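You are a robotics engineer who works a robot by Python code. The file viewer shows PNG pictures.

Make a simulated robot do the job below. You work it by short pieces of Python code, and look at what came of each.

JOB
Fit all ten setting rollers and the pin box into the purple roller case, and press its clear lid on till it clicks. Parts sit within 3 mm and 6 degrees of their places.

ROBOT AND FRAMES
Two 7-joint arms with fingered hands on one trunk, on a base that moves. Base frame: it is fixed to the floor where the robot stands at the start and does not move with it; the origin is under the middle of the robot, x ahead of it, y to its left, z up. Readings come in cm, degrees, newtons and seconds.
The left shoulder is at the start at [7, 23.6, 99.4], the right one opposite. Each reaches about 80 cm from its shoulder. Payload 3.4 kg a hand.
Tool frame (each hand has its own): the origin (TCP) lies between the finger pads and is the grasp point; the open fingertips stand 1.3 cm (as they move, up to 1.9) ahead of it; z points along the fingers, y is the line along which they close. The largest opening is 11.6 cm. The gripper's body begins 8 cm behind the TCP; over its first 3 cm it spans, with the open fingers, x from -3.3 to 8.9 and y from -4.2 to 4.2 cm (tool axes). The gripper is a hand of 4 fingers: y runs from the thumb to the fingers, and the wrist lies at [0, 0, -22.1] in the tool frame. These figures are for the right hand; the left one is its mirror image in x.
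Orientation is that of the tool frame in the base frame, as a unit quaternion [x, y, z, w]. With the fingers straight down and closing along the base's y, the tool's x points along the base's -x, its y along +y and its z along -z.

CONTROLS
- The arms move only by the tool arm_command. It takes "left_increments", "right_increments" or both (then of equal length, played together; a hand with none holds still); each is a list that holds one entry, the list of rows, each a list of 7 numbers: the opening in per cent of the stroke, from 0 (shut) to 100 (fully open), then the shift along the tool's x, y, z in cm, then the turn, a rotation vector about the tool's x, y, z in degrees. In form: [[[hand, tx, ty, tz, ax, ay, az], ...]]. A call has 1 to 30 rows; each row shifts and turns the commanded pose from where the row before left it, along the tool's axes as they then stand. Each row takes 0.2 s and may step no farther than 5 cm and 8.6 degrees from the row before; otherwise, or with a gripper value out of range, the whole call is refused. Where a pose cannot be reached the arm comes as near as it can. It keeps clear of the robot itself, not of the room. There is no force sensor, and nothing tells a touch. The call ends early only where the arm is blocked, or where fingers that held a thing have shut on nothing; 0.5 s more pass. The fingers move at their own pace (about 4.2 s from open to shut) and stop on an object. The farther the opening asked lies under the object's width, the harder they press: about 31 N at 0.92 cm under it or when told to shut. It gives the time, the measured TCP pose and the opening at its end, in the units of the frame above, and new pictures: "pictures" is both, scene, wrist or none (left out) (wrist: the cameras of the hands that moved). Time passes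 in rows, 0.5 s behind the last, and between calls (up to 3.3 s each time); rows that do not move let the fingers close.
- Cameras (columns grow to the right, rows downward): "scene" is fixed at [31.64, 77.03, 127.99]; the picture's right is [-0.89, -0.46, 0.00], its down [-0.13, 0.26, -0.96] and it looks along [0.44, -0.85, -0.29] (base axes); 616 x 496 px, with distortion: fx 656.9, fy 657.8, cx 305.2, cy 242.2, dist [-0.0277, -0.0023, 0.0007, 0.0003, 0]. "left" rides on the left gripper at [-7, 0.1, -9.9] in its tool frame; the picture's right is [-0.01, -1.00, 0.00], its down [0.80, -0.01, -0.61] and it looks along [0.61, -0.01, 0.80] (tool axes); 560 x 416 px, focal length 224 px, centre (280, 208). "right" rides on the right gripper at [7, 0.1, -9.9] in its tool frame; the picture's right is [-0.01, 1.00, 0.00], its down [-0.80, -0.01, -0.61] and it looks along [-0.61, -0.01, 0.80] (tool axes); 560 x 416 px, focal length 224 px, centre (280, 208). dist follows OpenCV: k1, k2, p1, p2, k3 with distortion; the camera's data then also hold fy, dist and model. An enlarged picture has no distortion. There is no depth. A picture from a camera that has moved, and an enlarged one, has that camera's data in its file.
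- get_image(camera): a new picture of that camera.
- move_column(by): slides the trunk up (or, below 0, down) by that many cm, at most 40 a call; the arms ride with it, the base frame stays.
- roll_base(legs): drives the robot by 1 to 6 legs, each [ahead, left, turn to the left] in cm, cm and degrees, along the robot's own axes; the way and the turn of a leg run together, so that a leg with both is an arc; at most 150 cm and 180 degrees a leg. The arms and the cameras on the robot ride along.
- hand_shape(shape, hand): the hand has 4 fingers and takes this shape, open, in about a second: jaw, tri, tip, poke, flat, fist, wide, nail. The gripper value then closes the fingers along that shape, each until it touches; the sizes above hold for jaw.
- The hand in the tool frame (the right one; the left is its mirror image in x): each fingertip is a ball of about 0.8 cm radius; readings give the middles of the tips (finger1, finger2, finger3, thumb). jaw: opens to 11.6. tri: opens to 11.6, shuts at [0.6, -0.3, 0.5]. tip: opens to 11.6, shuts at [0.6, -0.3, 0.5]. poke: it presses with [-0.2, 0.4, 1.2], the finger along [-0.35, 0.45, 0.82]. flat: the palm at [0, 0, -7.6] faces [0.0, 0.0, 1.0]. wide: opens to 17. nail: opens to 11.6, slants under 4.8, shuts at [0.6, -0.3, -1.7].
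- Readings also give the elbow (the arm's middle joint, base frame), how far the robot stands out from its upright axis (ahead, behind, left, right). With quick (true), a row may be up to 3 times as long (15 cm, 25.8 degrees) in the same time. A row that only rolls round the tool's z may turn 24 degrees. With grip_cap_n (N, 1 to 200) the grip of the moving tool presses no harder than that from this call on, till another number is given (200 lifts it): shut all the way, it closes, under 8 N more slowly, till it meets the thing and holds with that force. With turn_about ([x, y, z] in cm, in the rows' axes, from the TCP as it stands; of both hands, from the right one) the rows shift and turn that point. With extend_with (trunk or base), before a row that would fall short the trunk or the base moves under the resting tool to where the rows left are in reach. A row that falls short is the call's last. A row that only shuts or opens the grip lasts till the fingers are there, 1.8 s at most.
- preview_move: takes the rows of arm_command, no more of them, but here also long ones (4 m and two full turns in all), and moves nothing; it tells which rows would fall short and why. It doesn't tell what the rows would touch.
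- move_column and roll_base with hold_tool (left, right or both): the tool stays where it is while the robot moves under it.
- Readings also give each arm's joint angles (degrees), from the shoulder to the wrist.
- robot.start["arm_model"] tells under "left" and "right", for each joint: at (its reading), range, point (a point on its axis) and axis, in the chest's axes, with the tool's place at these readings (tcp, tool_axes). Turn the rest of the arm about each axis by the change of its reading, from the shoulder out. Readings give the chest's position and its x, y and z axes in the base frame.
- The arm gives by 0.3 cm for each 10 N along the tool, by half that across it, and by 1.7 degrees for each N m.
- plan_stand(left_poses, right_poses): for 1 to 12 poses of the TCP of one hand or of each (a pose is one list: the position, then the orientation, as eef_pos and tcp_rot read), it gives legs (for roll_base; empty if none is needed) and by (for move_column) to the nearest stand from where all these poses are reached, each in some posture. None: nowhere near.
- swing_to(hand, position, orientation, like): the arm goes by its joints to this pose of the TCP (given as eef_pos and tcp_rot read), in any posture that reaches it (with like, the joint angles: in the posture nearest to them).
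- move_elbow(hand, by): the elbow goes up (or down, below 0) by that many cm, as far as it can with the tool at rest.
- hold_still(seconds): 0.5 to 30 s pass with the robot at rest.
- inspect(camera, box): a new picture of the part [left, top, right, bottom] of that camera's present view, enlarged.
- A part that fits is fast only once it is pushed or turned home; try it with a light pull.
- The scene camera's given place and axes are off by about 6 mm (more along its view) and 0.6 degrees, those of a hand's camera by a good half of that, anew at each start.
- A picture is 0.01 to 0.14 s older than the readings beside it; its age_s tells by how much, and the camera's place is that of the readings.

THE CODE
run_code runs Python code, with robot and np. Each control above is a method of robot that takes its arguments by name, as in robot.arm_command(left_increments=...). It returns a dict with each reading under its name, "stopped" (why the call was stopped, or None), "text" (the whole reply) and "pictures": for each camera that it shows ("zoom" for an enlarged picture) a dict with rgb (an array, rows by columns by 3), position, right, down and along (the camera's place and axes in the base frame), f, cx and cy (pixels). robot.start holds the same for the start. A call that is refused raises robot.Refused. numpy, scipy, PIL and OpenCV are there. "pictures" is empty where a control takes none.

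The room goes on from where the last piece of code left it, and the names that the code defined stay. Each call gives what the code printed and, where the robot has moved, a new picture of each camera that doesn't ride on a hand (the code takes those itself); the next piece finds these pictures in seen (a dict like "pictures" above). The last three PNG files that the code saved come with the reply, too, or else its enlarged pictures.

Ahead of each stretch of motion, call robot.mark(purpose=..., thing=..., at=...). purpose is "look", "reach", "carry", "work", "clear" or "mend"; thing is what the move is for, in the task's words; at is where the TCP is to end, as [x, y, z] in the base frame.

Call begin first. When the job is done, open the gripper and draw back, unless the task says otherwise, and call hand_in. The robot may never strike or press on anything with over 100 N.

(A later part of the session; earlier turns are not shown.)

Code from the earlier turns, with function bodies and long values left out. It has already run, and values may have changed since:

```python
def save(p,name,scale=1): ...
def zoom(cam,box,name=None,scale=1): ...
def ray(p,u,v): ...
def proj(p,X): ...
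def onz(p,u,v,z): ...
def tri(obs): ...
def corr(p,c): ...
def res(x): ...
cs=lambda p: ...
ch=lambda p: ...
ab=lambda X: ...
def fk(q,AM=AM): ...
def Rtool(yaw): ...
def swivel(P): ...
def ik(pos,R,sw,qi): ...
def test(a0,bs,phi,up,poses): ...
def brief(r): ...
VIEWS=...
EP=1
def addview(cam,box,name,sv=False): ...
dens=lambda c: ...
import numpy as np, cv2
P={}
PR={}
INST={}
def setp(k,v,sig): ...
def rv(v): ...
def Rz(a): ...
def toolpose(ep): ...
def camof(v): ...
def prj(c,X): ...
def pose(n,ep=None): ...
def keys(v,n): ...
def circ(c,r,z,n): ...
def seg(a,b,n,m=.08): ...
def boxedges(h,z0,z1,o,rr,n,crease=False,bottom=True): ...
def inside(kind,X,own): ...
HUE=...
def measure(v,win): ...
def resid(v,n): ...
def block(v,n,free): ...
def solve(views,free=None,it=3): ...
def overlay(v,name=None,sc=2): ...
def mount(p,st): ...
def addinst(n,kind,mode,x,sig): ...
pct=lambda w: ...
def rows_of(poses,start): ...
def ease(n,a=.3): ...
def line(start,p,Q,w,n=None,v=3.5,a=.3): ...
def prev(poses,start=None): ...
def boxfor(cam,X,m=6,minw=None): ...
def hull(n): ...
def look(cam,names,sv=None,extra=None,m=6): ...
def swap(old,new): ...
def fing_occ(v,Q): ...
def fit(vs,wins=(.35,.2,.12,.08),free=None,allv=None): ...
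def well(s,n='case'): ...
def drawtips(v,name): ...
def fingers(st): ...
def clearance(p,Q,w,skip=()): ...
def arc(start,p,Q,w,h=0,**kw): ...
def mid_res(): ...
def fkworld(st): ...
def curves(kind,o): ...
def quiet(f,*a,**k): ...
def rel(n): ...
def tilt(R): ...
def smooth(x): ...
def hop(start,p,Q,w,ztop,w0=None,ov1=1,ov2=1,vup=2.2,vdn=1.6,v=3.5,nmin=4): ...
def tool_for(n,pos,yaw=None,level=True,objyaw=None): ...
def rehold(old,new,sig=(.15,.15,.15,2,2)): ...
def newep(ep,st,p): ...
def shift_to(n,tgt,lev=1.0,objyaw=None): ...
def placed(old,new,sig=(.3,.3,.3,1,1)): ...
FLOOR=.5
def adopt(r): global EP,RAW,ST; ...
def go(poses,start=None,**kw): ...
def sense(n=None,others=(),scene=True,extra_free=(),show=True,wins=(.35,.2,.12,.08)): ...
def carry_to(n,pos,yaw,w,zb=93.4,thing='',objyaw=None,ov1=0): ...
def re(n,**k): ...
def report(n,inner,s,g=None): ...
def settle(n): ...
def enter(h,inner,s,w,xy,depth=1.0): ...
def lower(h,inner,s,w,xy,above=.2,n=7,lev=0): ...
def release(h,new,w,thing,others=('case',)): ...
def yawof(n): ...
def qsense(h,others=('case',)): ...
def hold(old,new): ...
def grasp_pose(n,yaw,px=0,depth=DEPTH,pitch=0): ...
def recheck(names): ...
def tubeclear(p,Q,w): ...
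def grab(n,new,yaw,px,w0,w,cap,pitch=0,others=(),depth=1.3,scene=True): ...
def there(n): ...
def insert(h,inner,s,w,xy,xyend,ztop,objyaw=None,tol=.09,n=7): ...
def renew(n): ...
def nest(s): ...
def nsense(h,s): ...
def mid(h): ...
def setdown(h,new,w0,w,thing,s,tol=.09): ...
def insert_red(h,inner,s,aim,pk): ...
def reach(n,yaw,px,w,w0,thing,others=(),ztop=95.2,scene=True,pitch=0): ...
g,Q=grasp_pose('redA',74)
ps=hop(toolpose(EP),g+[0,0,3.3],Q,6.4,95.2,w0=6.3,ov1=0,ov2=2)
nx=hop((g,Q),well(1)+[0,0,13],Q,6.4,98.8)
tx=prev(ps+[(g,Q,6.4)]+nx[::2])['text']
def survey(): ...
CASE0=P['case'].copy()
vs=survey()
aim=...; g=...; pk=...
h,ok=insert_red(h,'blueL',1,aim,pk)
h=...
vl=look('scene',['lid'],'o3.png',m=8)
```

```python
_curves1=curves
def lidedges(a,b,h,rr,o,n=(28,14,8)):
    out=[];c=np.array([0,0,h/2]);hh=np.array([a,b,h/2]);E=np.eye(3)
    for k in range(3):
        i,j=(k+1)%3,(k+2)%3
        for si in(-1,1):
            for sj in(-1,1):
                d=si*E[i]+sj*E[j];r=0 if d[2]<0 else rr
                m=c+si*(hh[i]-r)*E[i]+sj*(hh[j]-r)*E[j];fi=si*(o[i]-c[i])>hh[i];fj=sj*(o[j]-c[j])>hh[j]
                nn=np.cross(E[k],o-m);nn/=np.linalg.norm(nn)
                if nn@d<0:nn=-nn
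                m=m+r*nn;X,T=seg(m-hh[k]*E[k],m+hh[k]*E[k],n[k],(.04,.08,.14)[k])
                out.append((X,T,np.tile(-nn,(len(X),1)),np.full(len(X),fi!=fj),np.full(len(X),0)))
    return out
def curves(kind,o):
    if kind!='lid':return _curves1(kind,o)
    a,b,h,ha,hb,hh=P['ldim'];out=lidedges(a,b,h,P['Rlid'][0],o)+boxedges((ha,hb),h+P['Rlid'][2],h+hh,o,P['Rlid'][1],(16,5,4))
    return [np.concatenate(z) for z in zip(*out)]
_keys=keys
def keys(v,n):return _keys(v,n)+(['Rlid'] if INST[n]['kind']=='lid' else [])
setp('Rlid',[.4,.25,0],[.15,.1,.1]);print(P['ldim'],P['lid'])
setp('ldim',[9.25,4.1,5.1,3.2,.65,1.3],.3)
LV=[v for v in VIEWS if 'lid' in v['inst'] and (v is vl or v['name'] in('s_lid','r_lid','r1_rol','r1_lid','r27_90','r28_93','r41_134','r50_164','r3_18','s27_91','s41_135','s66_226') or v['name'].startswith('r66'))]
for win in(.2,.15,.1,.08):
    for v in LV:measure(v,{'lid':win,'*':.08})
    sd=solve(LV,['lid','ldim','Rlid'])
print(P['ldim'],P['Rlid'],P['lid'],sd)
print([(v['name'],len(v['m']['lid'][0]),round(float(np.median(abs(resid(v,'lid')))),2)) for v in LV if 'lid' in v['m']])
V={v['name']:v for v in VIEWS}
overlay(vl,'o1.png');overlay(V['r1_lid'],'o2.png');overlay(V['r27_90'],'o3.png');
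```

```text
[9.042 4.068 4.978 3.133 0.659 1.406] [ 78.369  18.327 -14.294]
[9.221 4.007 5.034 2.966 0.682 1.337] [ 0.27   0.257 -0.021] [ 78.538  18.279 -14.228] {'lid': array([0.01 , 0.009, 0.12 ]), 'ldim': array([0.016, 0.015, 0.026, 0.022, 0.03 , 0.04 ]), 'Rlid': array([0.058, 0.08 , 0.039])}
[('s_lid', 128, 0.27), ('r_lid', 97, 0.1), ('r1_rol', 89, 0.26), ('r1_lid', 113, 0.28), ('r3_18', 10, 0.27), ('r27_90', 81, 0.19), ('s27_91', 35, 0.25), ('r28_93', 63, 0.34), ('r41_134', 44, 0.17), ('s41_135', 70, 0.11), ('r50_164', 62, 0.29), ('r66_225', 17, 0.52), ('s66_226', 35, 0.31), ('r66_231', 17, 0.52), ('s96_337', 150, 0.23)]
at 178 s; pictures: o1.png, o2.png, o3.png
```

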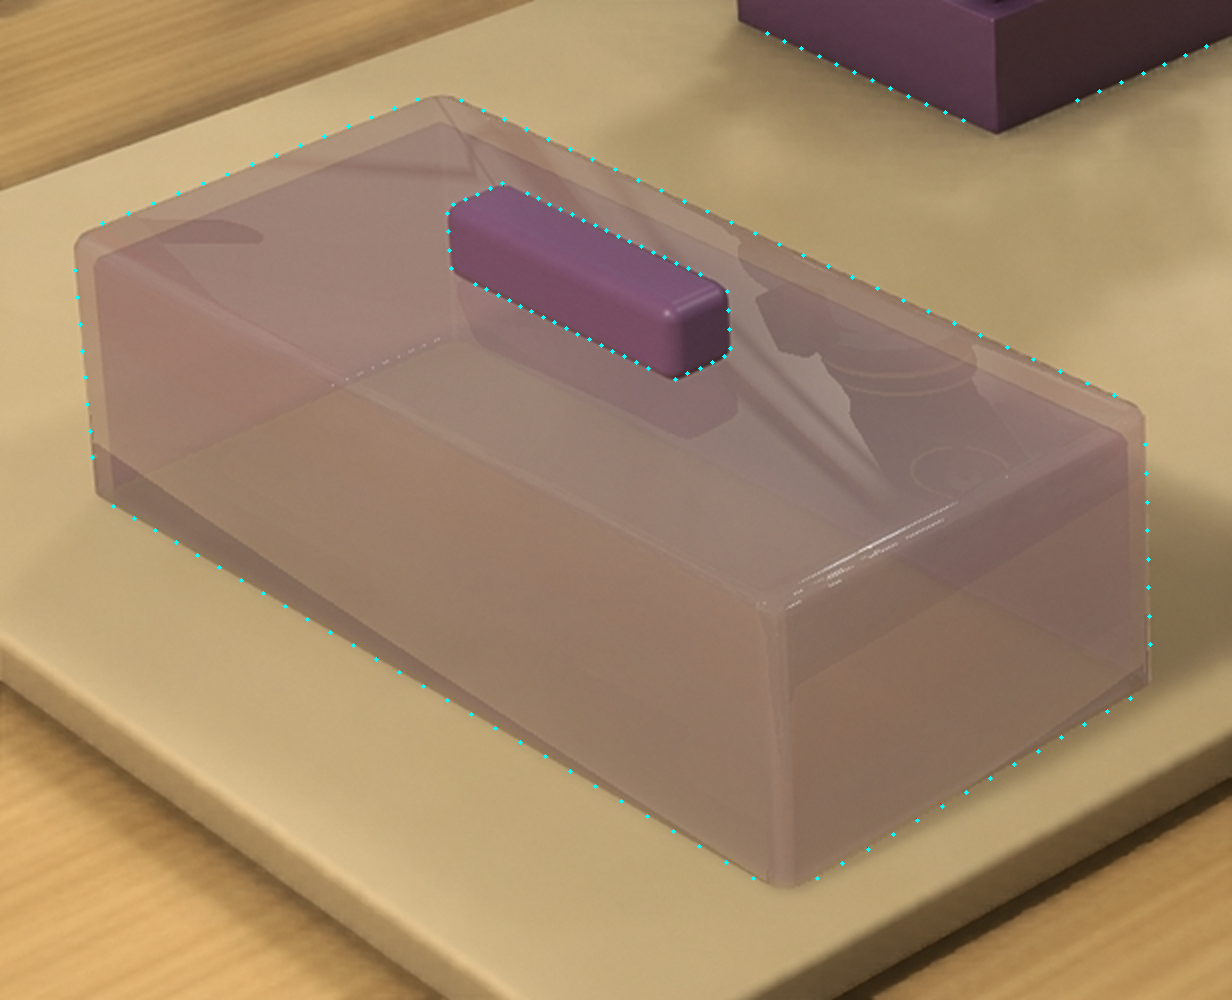

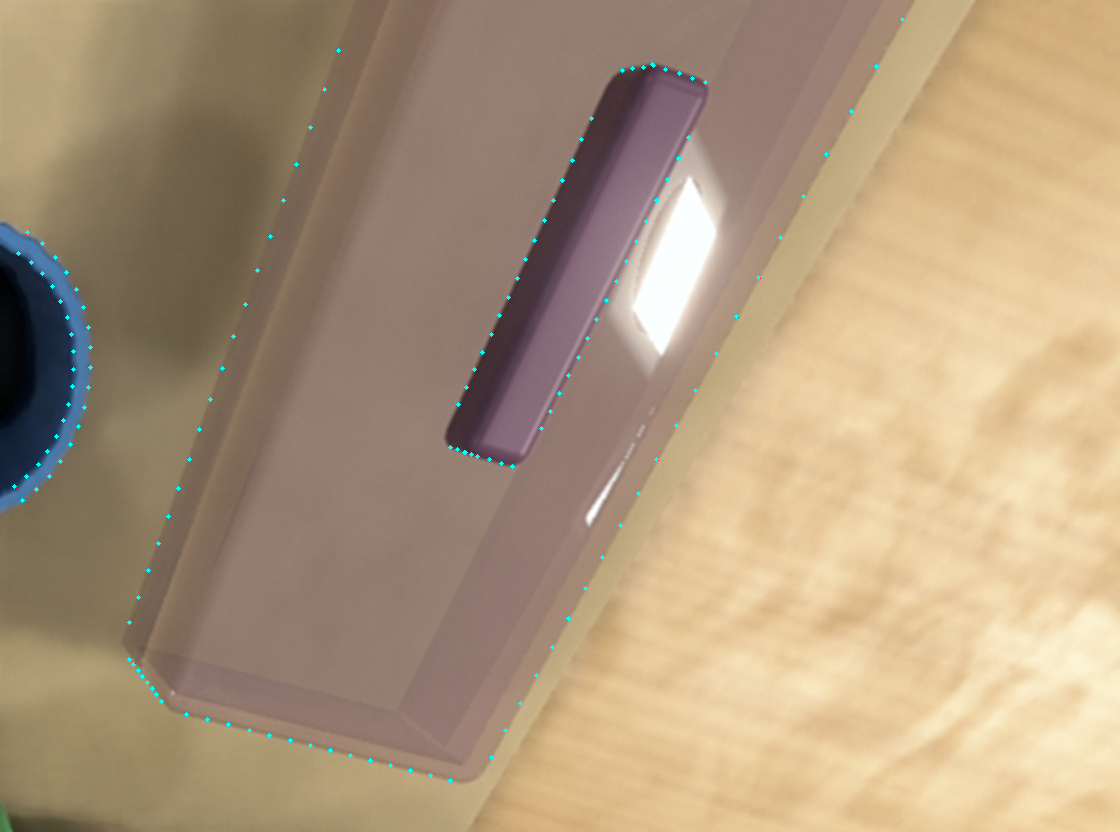

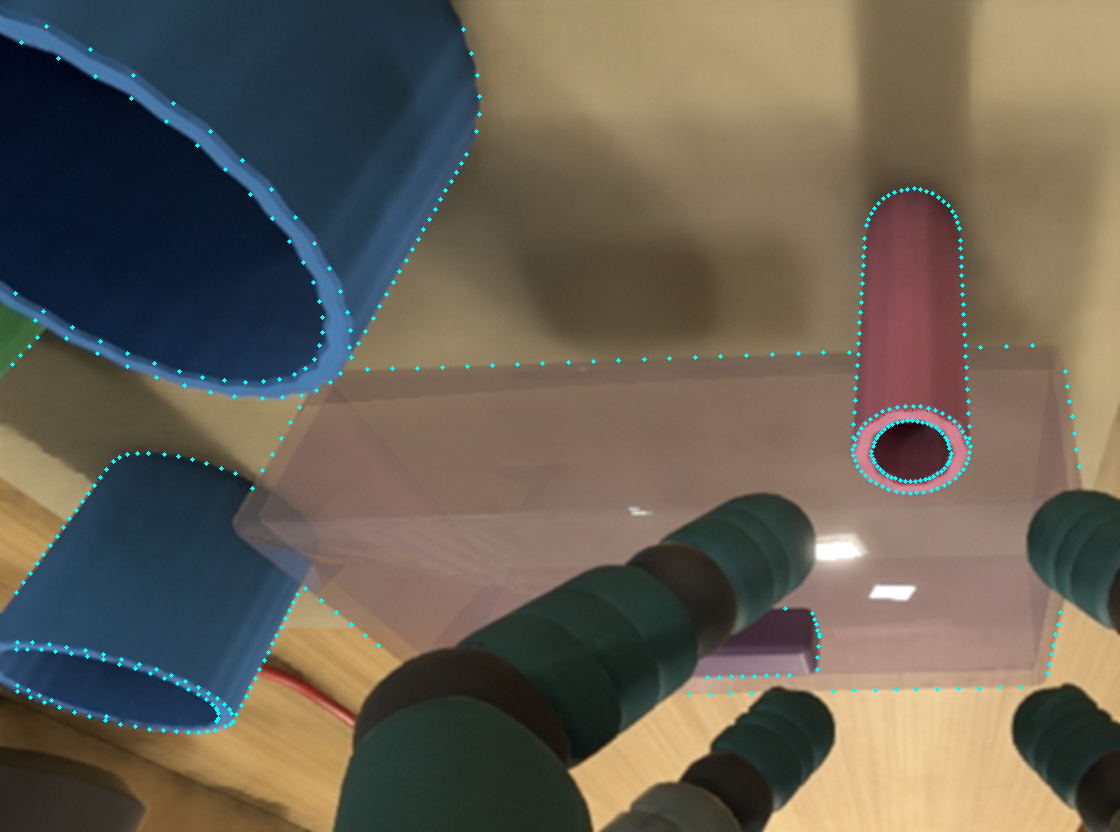

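```python
def lid_grasp(yaw):
    t,R=pose('lid');Q=Rtool(yaw);return t+[0,0,P['ldim'][2]-1.4]-Q@[0,0,.48],Q
for y in(P['lid'][2],P['lid'][2]+180):
    g,Q=lid_grasp(y);ps=hop(toolpose(EP),g+[0,0,4.3],Q,9.3,95.2,w0=6.3,ov1=0,ov2=2)
    print(y,len(ps),prev(ps+[(g,Q,9.3),(g+[0,0,8],Q,9.3)])['text'])
LY=P['lid'][2]+180
robot.mark(purpose='reach',thing='clear lid',at=g.tolist())
go(ps)
def lsense(n,free=True,wins=(.25,.15,.1,.07),others=()):
    t,R=pose(n,EP);hd=np.array([[i*3,j*.7,z] for i in(-1,1) for j in(-1,1) for z in(5,6.4)])@R.T+t
    end=lambda s:np.array([[s*i,j*4.1,z] for i in(3,9.3) for j in(-1,1) for z in(-2,5)])@R.T+t
    vs=[look('right',[n,*others]),look('right',[],extra=hd,m=15),look('scene',[n,*others],m=8),look('scene',[],extra=end(1)),look('scene',[],extra=end(-1))]
    sd=quiet(fit,vs,wins=wins,free=['ep%d'%EP]+([n] if free else []))
    print('  ',[(len(v['m'][n][0]),round(float(np.median(abs(resid(v,n)))),2)) for v in vs if n in v['m']],'ep',P['ep%d'%EP]);print('  ',n,P[n],sd.get(n))
    drawtips(vs[0],'o1.png');drawtips(vs[2],'o2.png');return vs
vs=lsense('lid',False);print('miss',toolpose(EP)[0]-g)
LV+=vs;sd=solve(LV,['lid','ldim','Rlid','ep%d'%EP]);print(P['ldim'],P['Rlid'],P['lid'])
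vs=survey();P['case'][:]=CASE0;save(vs[2]['p'],'o3.png',2)
```

```text
-14.228362898949449 19 every row is in reach
right fingertips at the last pose, as now bent (base frame): [[77.8, 22.6, 97.0], [81.5, 21.6, 97.0], [79.5, 14.1, 96.9], [75.9, 15.0, 97.0]]
165.77163710105054 19 every row is in reach
right fingertips at the last pose, as now bent (base frame): [[79.5, 14.1, 97.0], [75.8, 15.1, 97.0], [77.8, 22.6, 96.9], [81.4, 21.7, 97.0]]
t 183.2 stopped None pos [78.62, 18.25, 93.73] rot [0.992, -0.128, 0.002, 0.001] w 9.05
   q [93.4, 28.4, -110.2, 100.0, -90.6, 71.2, -4.5] tips [[1.95, 5.36, 0.48], [-1.86, 5.28, 0.47], [-1.9, -5.38, 0.55], [1.74, -5.38, 0.36]] chest [34.32, 26.78, 125.23]
   ep 97 rows 19 miss [ 0.105  0.179  0.066  0.058 -0.11  -0.379] read-cam [-0.024 -0.208  0.011]
   [(118, 0.23), (80, 0.11), (140, 0.22), (98, 0.16), (82, 0.25)] ep [-0.011 -0.085 -0.055 -0.095 -0.043 -0.044]
   lid [ 78.538  18.279 -14.228] None
miss [0.094 0.094 4.31 ]
[9.211 4.007 5.027 2.964 0.68  1.339] [ 0.246  0.257 -0.023] [ 78.54   18.276 -14.234]
case moved [-0.006 -0.006  0.025]
  pinkL [ 0.15  0.02 -0.  ]
  yellowL [-0.    0.01  0.  ]
  greenL [ 0.07 -0.02  0.  ]
  blueL [-0.02  0.01  0.01]
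  redL [ 0.06 -0.05 -0.  ]
  pinkR [-0.15 -0.05 -0.  ]
  yellowR [-0.06  0.04  0.  ]
  greenR [0.02 0.06 0.01]
  blueR [-0.01  0.07  0.01]
  redR [-0.01 -0.02 -0.01]
  boxC [ 0.03  0.02 -0.  ]
at 183 s; pictures: scene, o1.png, o2.png, o3.png
```

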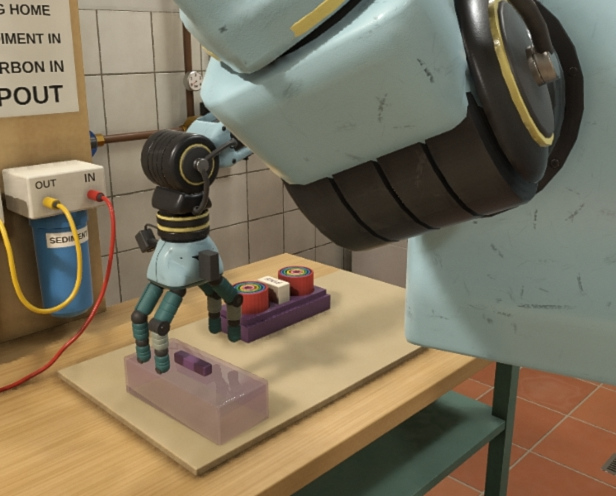

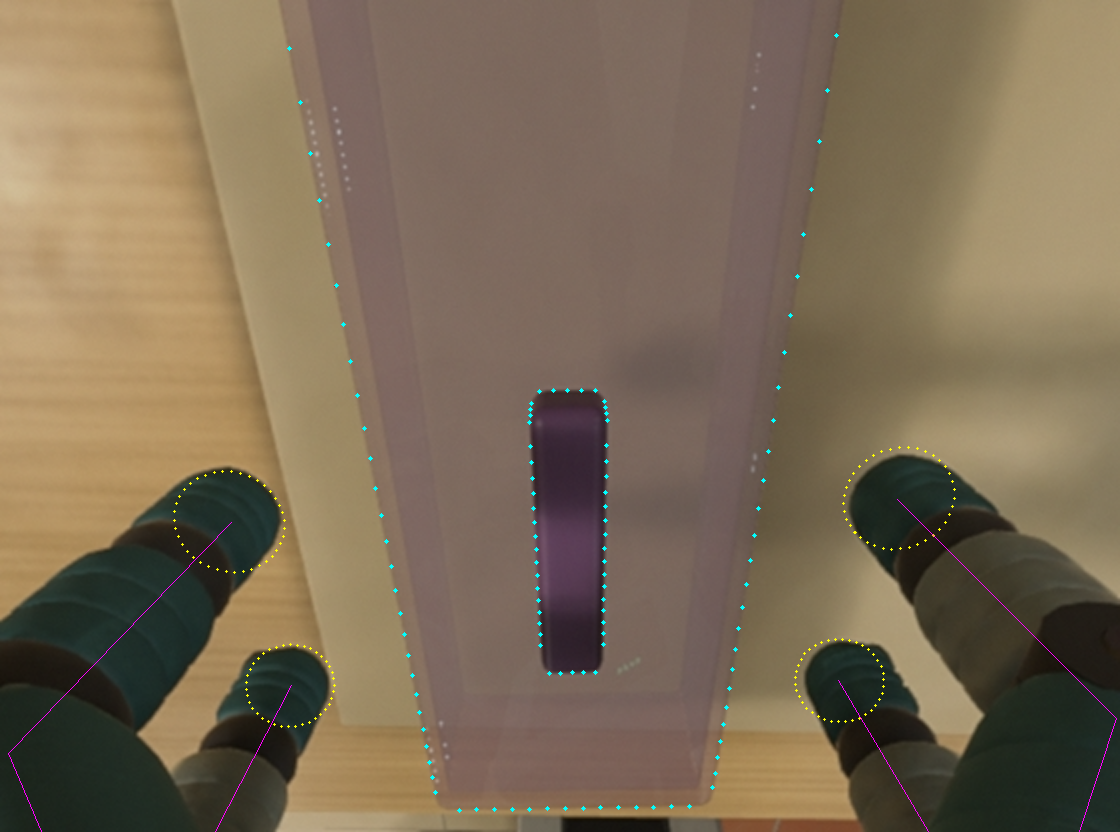

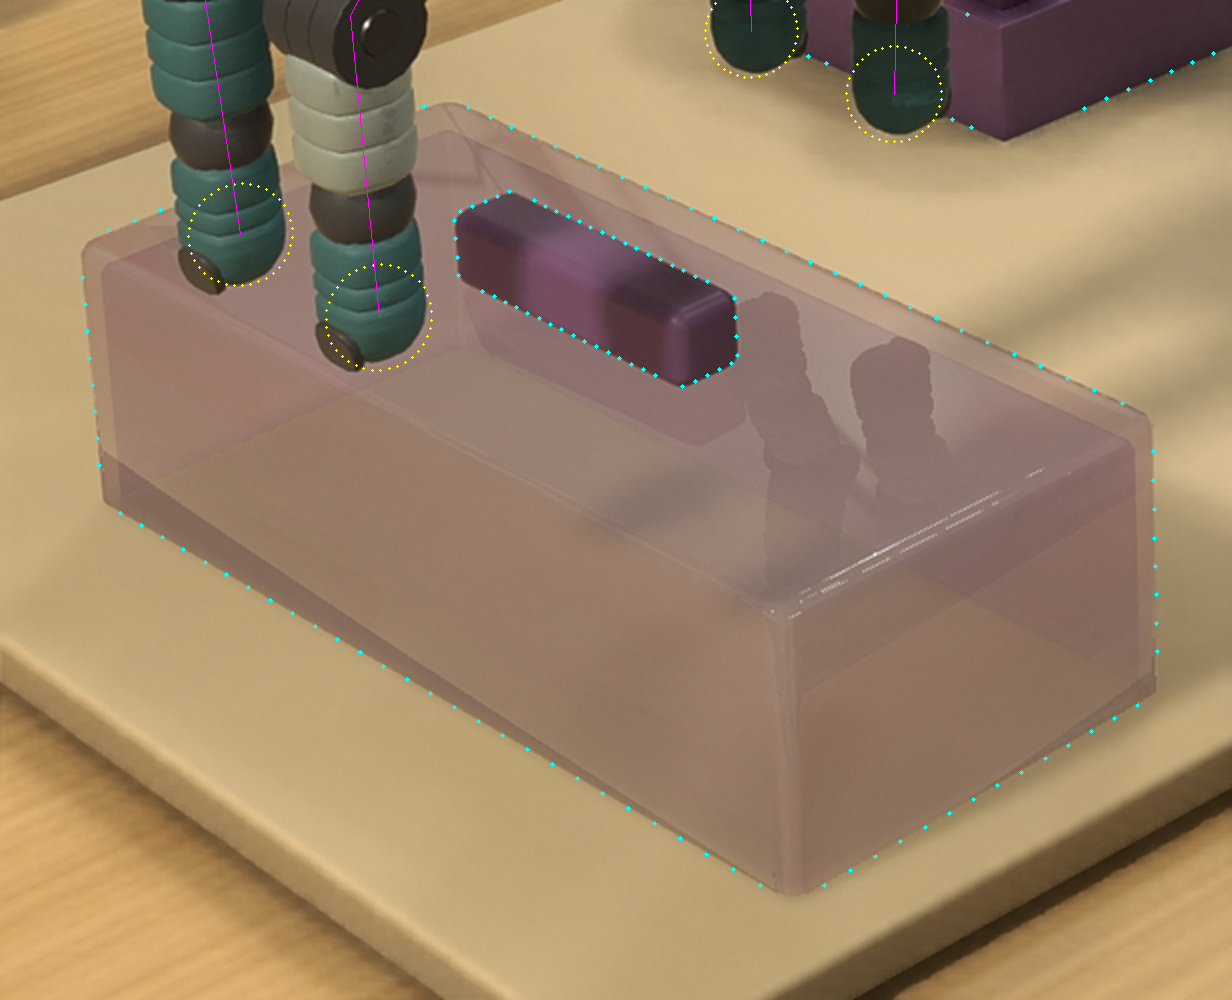

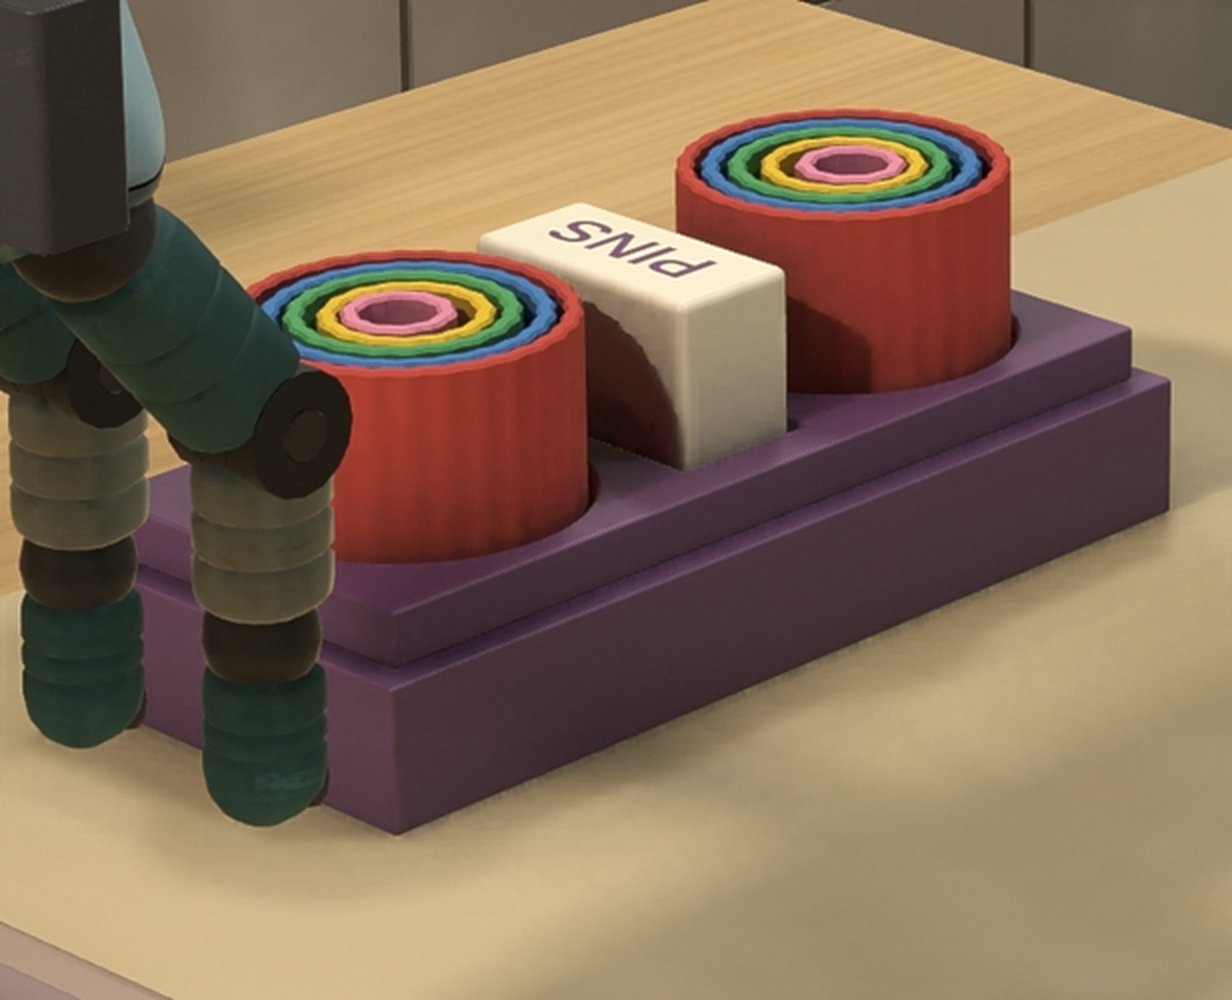

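```python
g,Q=lid_grasp(P['lid'][2]+180)
go(line(toolpose(EP),g,Q,9.3,n=5)+[(g,Q,7.2)],grip_cap_n=25)
hold('lid','lidh');PR['lidh'][1][3:5]=2;vs=lsense('lidh')
d=pose('lidh',EP)[0]-pose('lid')[0];tl=tilt(pose('lidh',EP)[1]);print('moved',d,tl,yawof('lidh'))
def lreport(h,g=None):
    t,R=pose('case');p,Q=pose(h,EP);M=R.T@Q
    print('lid in case frame',R.T@(p-t),'tilt',tilt(M),'yaw',round((np.degrees(np.arctan2(M[1,0],M[0,0]))+90)%180-90,2),'' if g is None else ('miss',toolpose(EP)[0]-g))
if np.abs(d).max()<.4 and np.abs(tl).max()<2:
    c0=well(0)
    g,Q=tool_for('lidh',[c0[0],c0[1],92.7],objyaw=P['case'][2]-180);print(g,Q[:,0])
    robot.mark(purpose='carry',thing='clear lid',at=(g-[0,0,4.95]).tolist())
    go(hop(toolpose(EP),g,Q,7.2,g[2]+.8,ov1=2,ov2=1))
    h=re('lidh',sig=(.2,.2,.2,1.5,1.5));vs=lsense(h,others=['case']);lreport(h,g)
```

```text
t 186.0 stopped None pos [78.73, 18.19, 89.42] rot [0.992, -0.124, -0.002, -0.002] w 7.56
   q [88.7, 27.1, -112.3, 96.6, -93.9, 67.2, -5.8] tips [[1.93, 4.57, 0.5], [-1.94, 4.58, 0.52], [-1.84, -4.57, 0.5], [1.76, -4.63, 0.41]] chest [34.32, 26.78, 125.23]
   ep 98 rows 6 miss [ 0.19  -0.125  0.124  0.275  0.188  0.002] read-cam [-0.     0.039 -0.051]
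   [(85, 0.14), (70, 0.14), (126, 0.12), (84, 0.09), (79, 0.14)] ep [-0.036 -0.021 -0.053 -0.014  0.01  -0.007]
   lidh [   0.159    0.029   -4.162    0.19     0.211 -179.876] [0.043 0.028 0.032 0.289 0.222 0.173]
moved [-0.022 -0.116  0.017] [ 0.04  -0.025] -14.115257157198341
[ 83.44  -10.05   96.862] [-0.278 -0.961 -0.004]
t 191.4 stopped None pos [83.41, -9.91, 96.83] rot [-0.601, 0.799, -0.001, 0.002] w 7.56
   q [98.1, 63.3, -111.6, 91.1, -86.8, 75.2, 42.4] tips [[1.93, 4.57, 0.5], [-1.94, 4.58, 0.52], [-1.84, -4.57, 0.5], [1.76, -4.63, 0.41]] chest [34.25, 26.56, 125.51]
   ep 99 rows 21 miss [ 0.08   0.196 -0.06  -0.087 -0.146  0.053] read-cam [-0.11  -0.056  0.029]
   [(84, 0.19), (69, 0.16), (124, 0.1), (82, 0.1), (71, 0.11)] ep [-0.106 -0.054 -0.031  0.007  0.08   0.024]
   lidh#134 [   0.1      0.031   -4.15     0.13     0.486 -179.814] [0.041 0.025 0.031 0.259 0.187 0.193]
lid in case frame [0.066 0.059 7.382] tilt [0.334 0.146] yaw 0.14 ('miss', array([-0.025,  0.142, -0.091]))
at 191 s; pictures: scene, o1.png, o2.png
```

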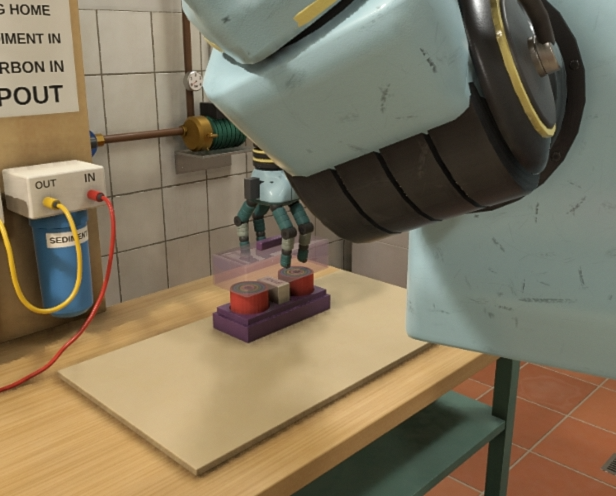

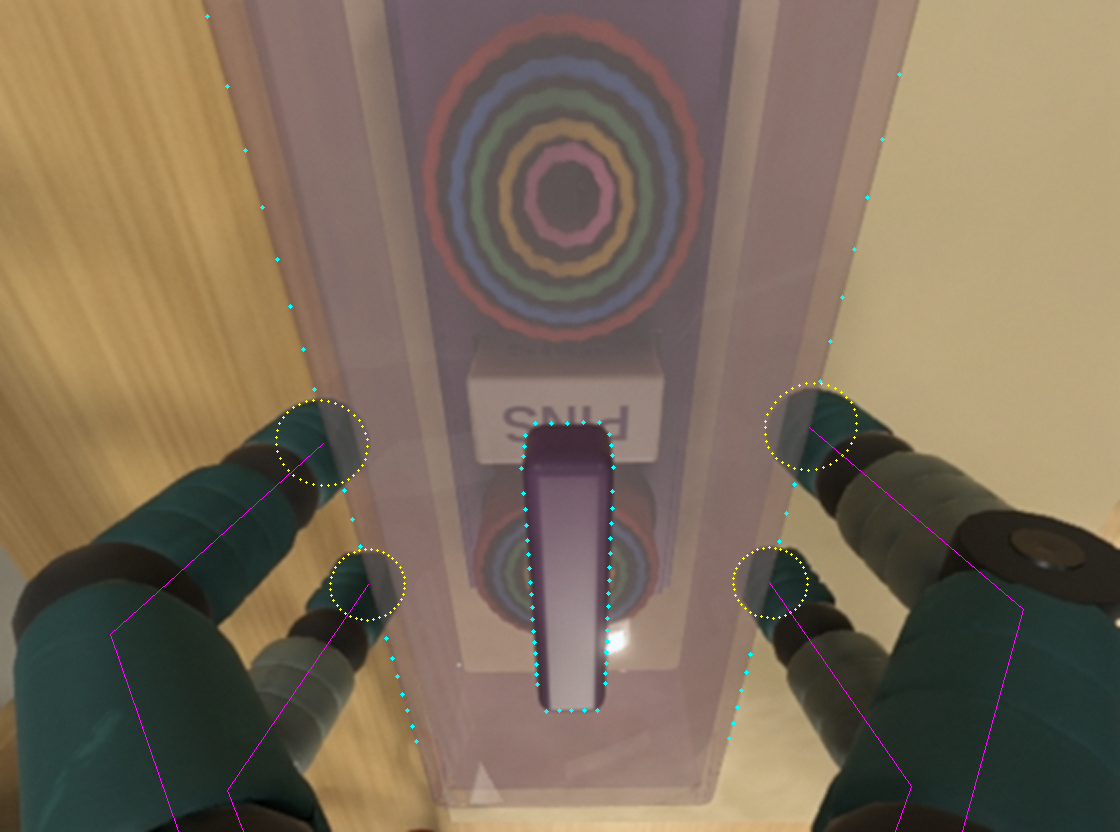

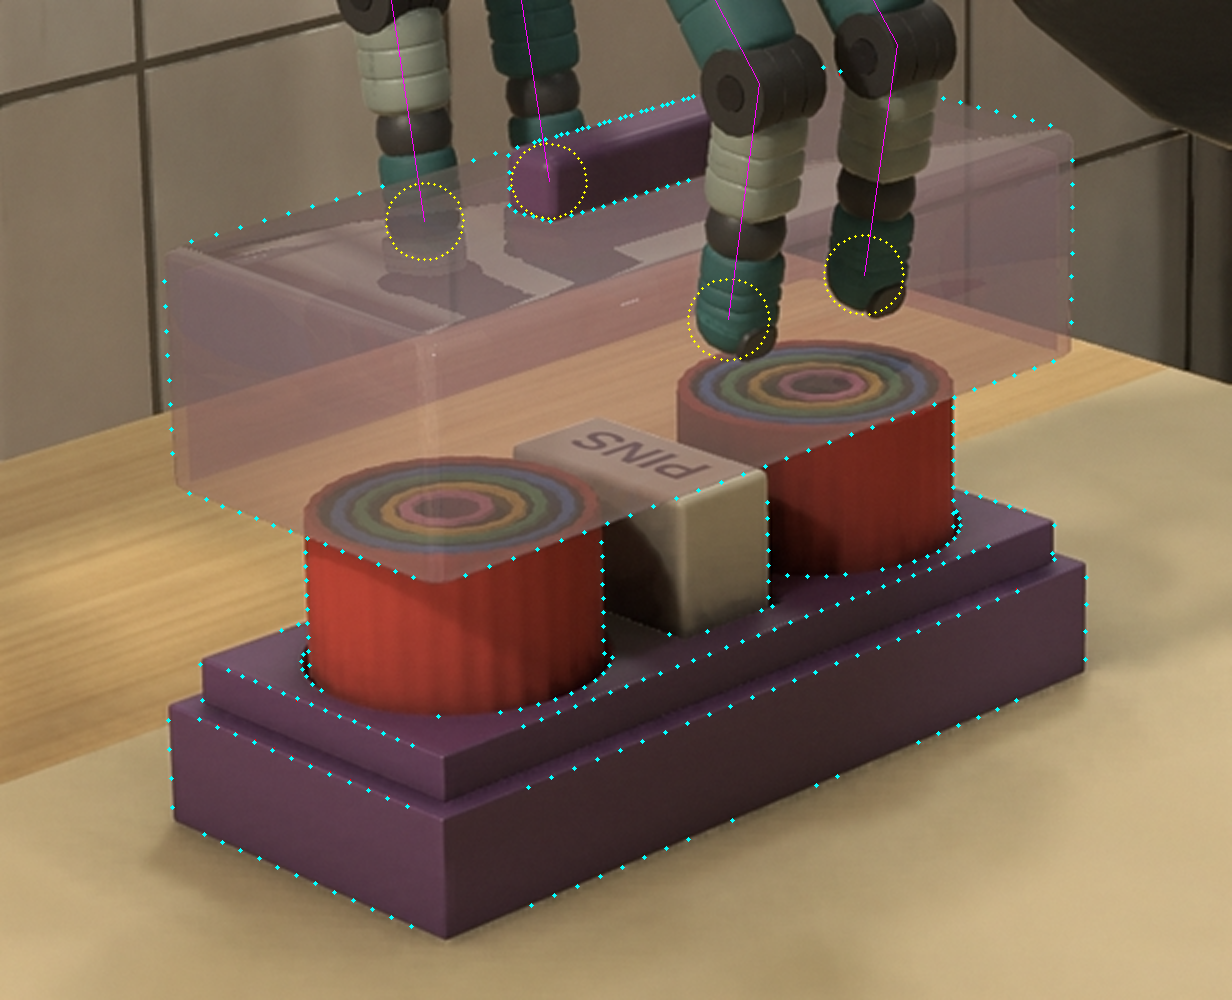

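```python
_inside=inside
def inside(kind,X,own):
    if kind!='lid':return _inside(kind,X,own)
    if own:return np.zeros(X.shape[:-1],bool)
    a,b,h_,ha,hb,hh=P['ldim'];return (abs(X[...,0])<ha+.1)&(abs(X[...,1])<hb+.1)&(X[...,2]>h_-.1)&(X[...,2]<h_+hh+.1)
HUE0=dict(HUE)
HUE.update(case=(265,385,.05),red=(335,380,.15),blue=(190,290,.05),green=(40,160,.03),yellow=(15,55,.2),pink=(320,370,.15),box=(330,425,0))
sd=fit(vs,wins=(.1,.07,.07),free=['ep%d'%EP,h]);print(P['ep%d'%EP],P[h],sd);lreport(h)
drawtips(vs[0],'o3.png')
ZT=P['zm'][0]+P['cdim'][2];ZS=P['zm'][0]+P['cdim'][9];print(ZT,ZS)
def lgo(h,z,gain=.8,lev=.7,n=2,turn=True,w=7.2,**kw):
    p=pose(h,EP)[0];x=p[:2]+gain*(well(0)-p)[:2];oy=yawof(h);oy+=.8*((P['case'][2]-oy+90)%180-90)
    g,Q=shift_to(h,[x[0],x[1],z],lev,oy if turn else None)
    go(line(toolpose(EP),g,Q,w,n=n),**kw)
    h=re(h,sig=(.1,.1,.3,.7,.7));vs=lsense(h,others=['case'],wins=(.2,.14,.1,.07));lreport(h,g);return h,vs
h,vs=lgo(h,ZT+.45,n=5)
```

```text
r99_351 {'redL': (62, 0.4), 'redR': (93, 0.42), 'greenR': (94, 0.65), 'yellowR': (96, 0.45), 'pinkR': (96, 0.44), 'blueL': (40, 0.69), 'greenL': (33, 0.57), 'blueR': (96, 0.48), 'case': (61, 0.38), 'boxC': (30, 0.47), 'lidh#134': (84, 0.21)}
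   r99_352 {'redL': (57, 0.56), 'blueL': (35, 0.83), 'greenL': (29, 0.47), 'case': (41, 0.68), 'boxC': (20, 0.81), 'lidh#134': (70, 0.2)}
   s99_353 {'redL': (82, 0.27), 'redR': (74, 0.15), 'greenR': (67, 0.27), 'yellowR': (62, 0.22), 'yellowL': (66, 0.19), 'pinkL': (83, 0.25), 'pinkR': (73, 0.26), 'blueL': (18, 0.37), 'greenL': (79, 0.28), 'blueR': (38, 0.27), 'case': (175, 0.44), 'boxC': (29, 0.29), 'lidh#134': (124, 0.11)}
   s99_354 {'redL': (30, 0.36), 'redR': (76, 0.25), 'greenR': (79, 0.32), 'yellowR': (62, 0.28), 'yellowL': (11, 0.51), 'pinkR': (81, 0.33), 'blueL': (20, 0.32), 'greenL': (26, 0.35), 'blueR': (54, 0.42), 'case': (18, 0.16), 'boxC': (26, 0.28), 'lidh#134': (82, 0.11)}
   s99_355 {'redL': (78, 0.34), 'redR': (23, 0.28), 'greenR': (30, 0.31), 'yellowR': (15, 0.44), 'yellowL': (66, 0.27), 'pinkL': (84, 0.29), 'blueL': (28, 0.33), 'greenL': (85, 0.3), 'blueR': (21, 0.44), 'case': (54, 0.47), 'boxC': (22, 0.25), 'lidh#134': (71, 0.13)}
[-0.126 -0.055  0.016 -0.081  0.009  0.042] [   0.131    0.038   -4.184    0.201    0.422 -179.799] {'ep99': array([0.011, 0.011, 0.016, 0.107, 0.092, 0.051]), 'lidh#134': array([0.027, 0.024, 0.018, 0.249, 0.169, 0.191])}
lid in case frame [0.086 0.079 7.394] tilt [0.334 0.167] yaw 0.17 
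88.79054235423189 87.76737938907053
t 192.7 stopped None pos [83.19, -9.92, 93.42] rot [-0.601, 0.799, -0.002, 0.005] w 7.56
   q [94.0, 62.4, -112.4, 89.7, -88.1, 70.4, 42.3] tips [[1.93, 4.57, 0.5], [-1.94, 4.58, 0.52], [-1.84, -4.57, 0.5], [1.76, -4.63, 0.41]] chest [34.25, 26.55, 125.51]
   ep 100 rows 5 miss [-0.126  0.104 -0.022  0.083 -0.343  0.153] read-cam [-0.123 -0.013  0.018]
   [(82, 0.2), (70, 0.21), (118, 0.17), (83, 0.18), (73, 0.2)] ep [-0.025 -0.028  0.073 -0.213 -0.016  0.003]
   lidh#135 [   0.144    0.043   -4.187    0.286    0.365 -179.793] [0.027 0.024 0.016 0.245 0.166 0.187]
lid in case frame [0.06  0.159 4.049] tilt [0.069 0.346] yaw 0.2 ('miss', array([-0.151,  0.077,  0.052]))
at 193 s; pictures: scene, o3.png, o1.png, o2.png
```

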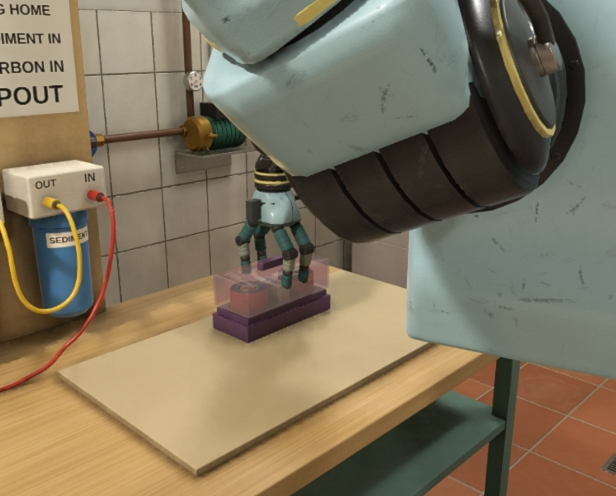

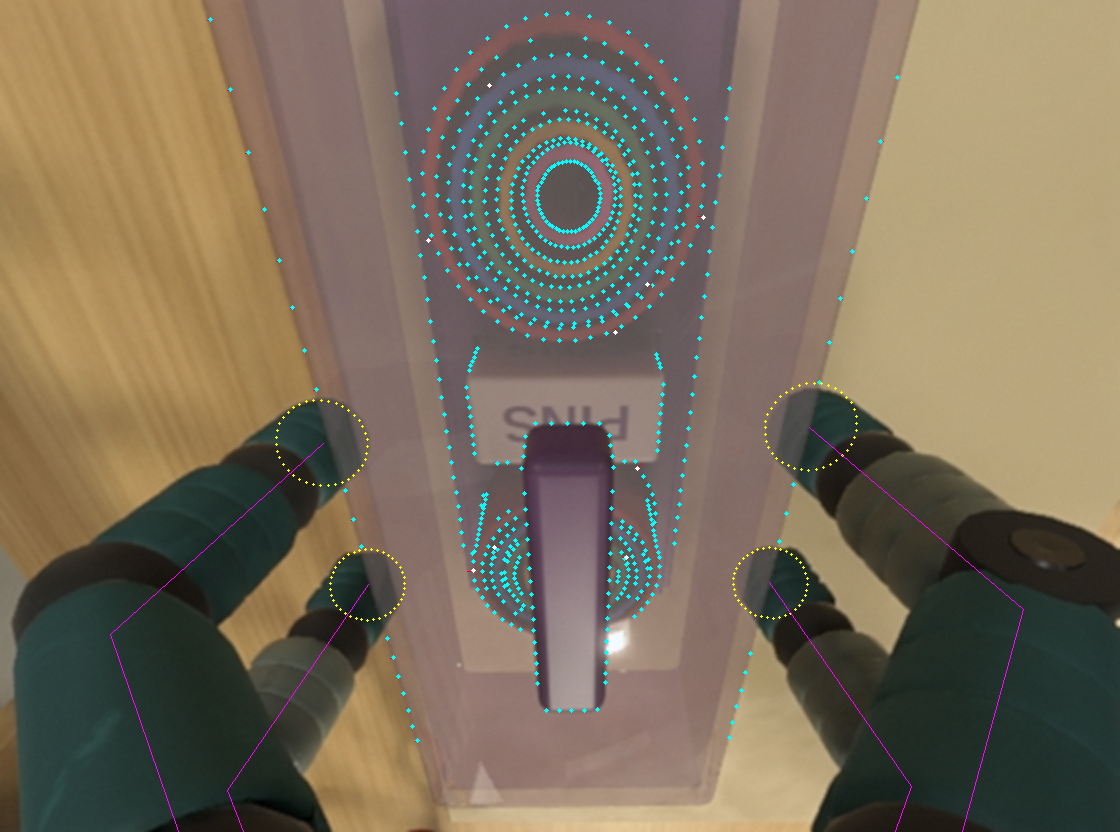

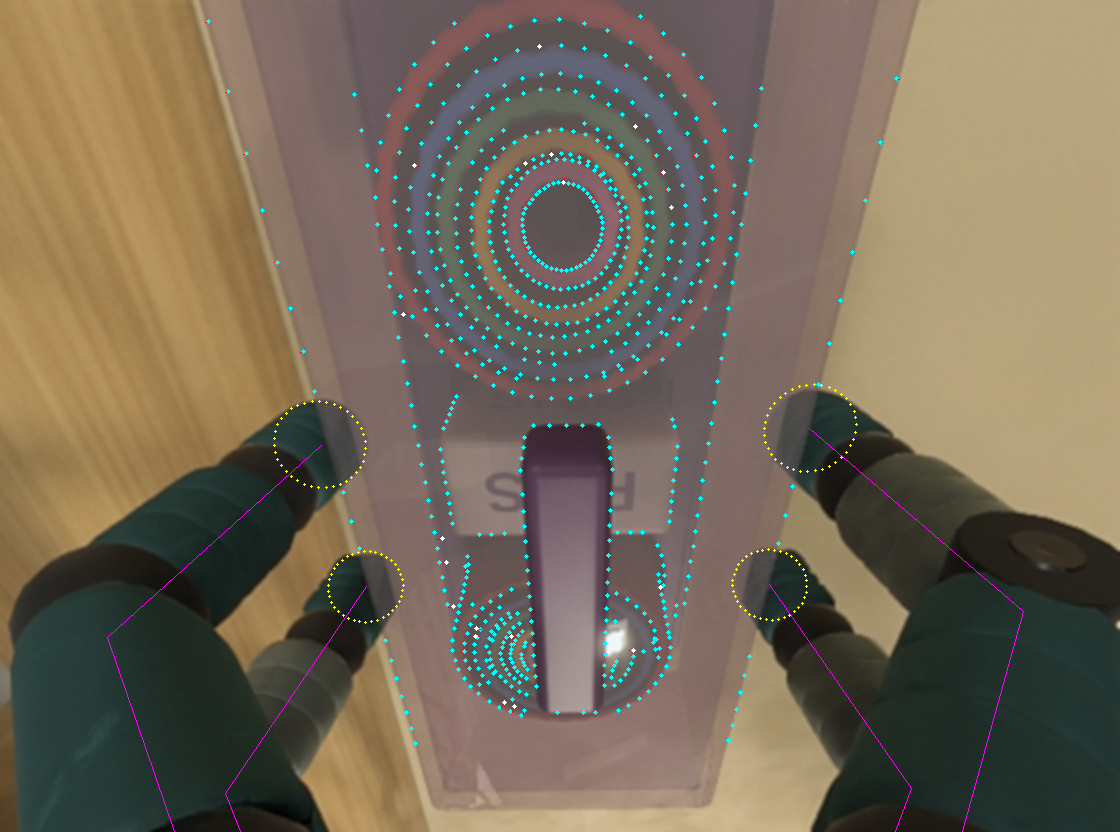

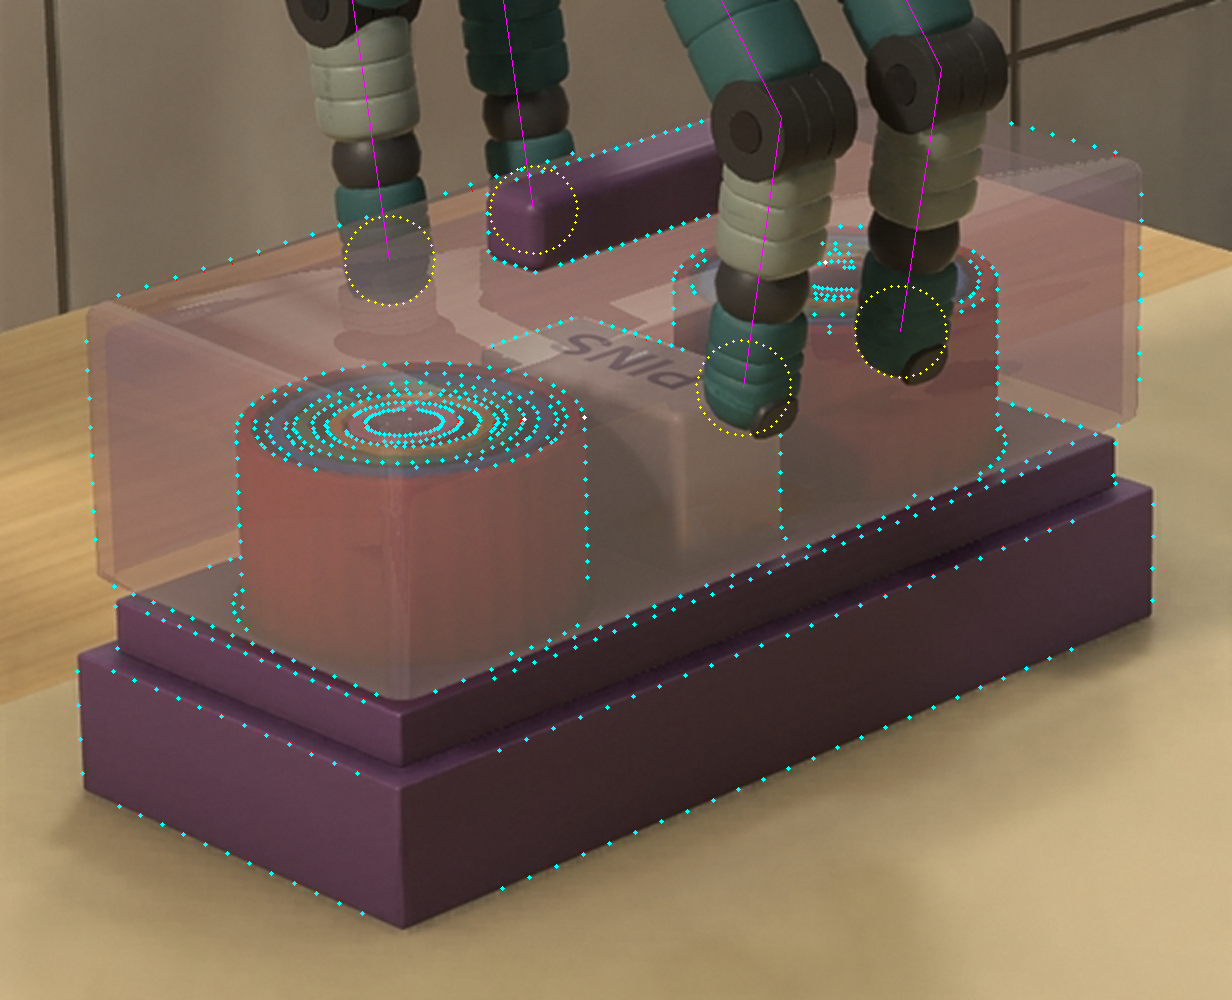

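```python
def lerr(h):
    t,R=pose('case');p,Q=pose(h,EP);M=R.T@Q;d=R.T@(p-t);y=(np.degrees(np.arctan2(M[1,0],M[0,0]))+90)%180-90
    return max(abs(d[0])+3.7*abs(np.radians(y)),abs(d[1])+8.9*abs(np.radians(y)))
for k in range(3):
    h,vs=lgo(h,ZT+(.3 if k==0 else .22),lev=.5 if k==0 else 0,turn=(k==0));print('err',lerr(h))
    if lerr(h)<.085:break
if lerr(h)<.085:
    h,vs=lgo(h,ZT-.4,gain=.6,lev=0,turn=False,n=3)
```

```text
t 193.3 stopped None pos [83.51, -10.08, 93.25] rot [-0.601, 0.799, -0.002, 0.005] w 7.56
   q [93.7, 62.1, -112.4, 89.0, -87.9, 70.2, 41.9] tips [[1.93, 4.57, 0.5], [-1.94, 4.58, 0.52], [-1.84, -4.57, 0.5], [1.76, -4.63, 0.41]] chest [34.26, 26.56, 125.51]
   ep 101 rows 2 miss [ 0.049 -0.005  0.031  0.165 -0.191  0.016] read-cam [ 0.052 -0.054 -0.058]
   [(82, 0.23), (70, 0.22), (125, 0.14), (87, 0.22), (72, 0.18)] ep [-0.031 -0.02  -0.02  -0.193  0.123  0.066]
   lidh#136 [   0.165    0.021   -4.2      0.029    0.136 -179.894] [0.026 0.023 0.016 0.237 0.156 0.188]
lid in case frame [ 0.014 -0.019  3.85 ] tilt [-0.185  0.503] yaw 0.02 ('miss', array([ 0.018, -0.024,  0.011]))
err 0.02261677750876303
t 194.3 stopped None pos [83.47, -10.22, 92.66] rot [-0.6, 0.8, -0.001, 0.005] w 7.56
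   q [92.9, 61.7, -112.5, 88.4, -88.0, 69.5, 41.8] tips [[1.93, 4.57, 0.5], [-1.94, 4.58, 0.52], [-1.84, -4.57, 0.5], [1.76, -4.63, 0.41]] chest [34.24, 26.57, 125.51]
   ep 102 rows 3 miss [-0.017  0.007  0.094  0.196  0.016 -0.003] read-cam [ 0.074 -0.176 -0.023]
   [(84, 0.21), (70, 0.19), (124, 0.14), (86, 0.16), (73, 0.15)] ep [ 0.054  0.011  0.01  -0.17   0.036  0.014]
   lidh#137 [   0.151    0.033   -4.187    0.176    0.338 -179.828] [0.026 0.023 0.015 0.237 0.153 0.185]
lid in case frame [ 0.02  -0.023  3.268] tilt [0.006 0.298] yaw 0.1 ('miss', array([0.038, 0.018, 0.104]))
at 194 s; pictures: scene, o1.png, o2.png
```

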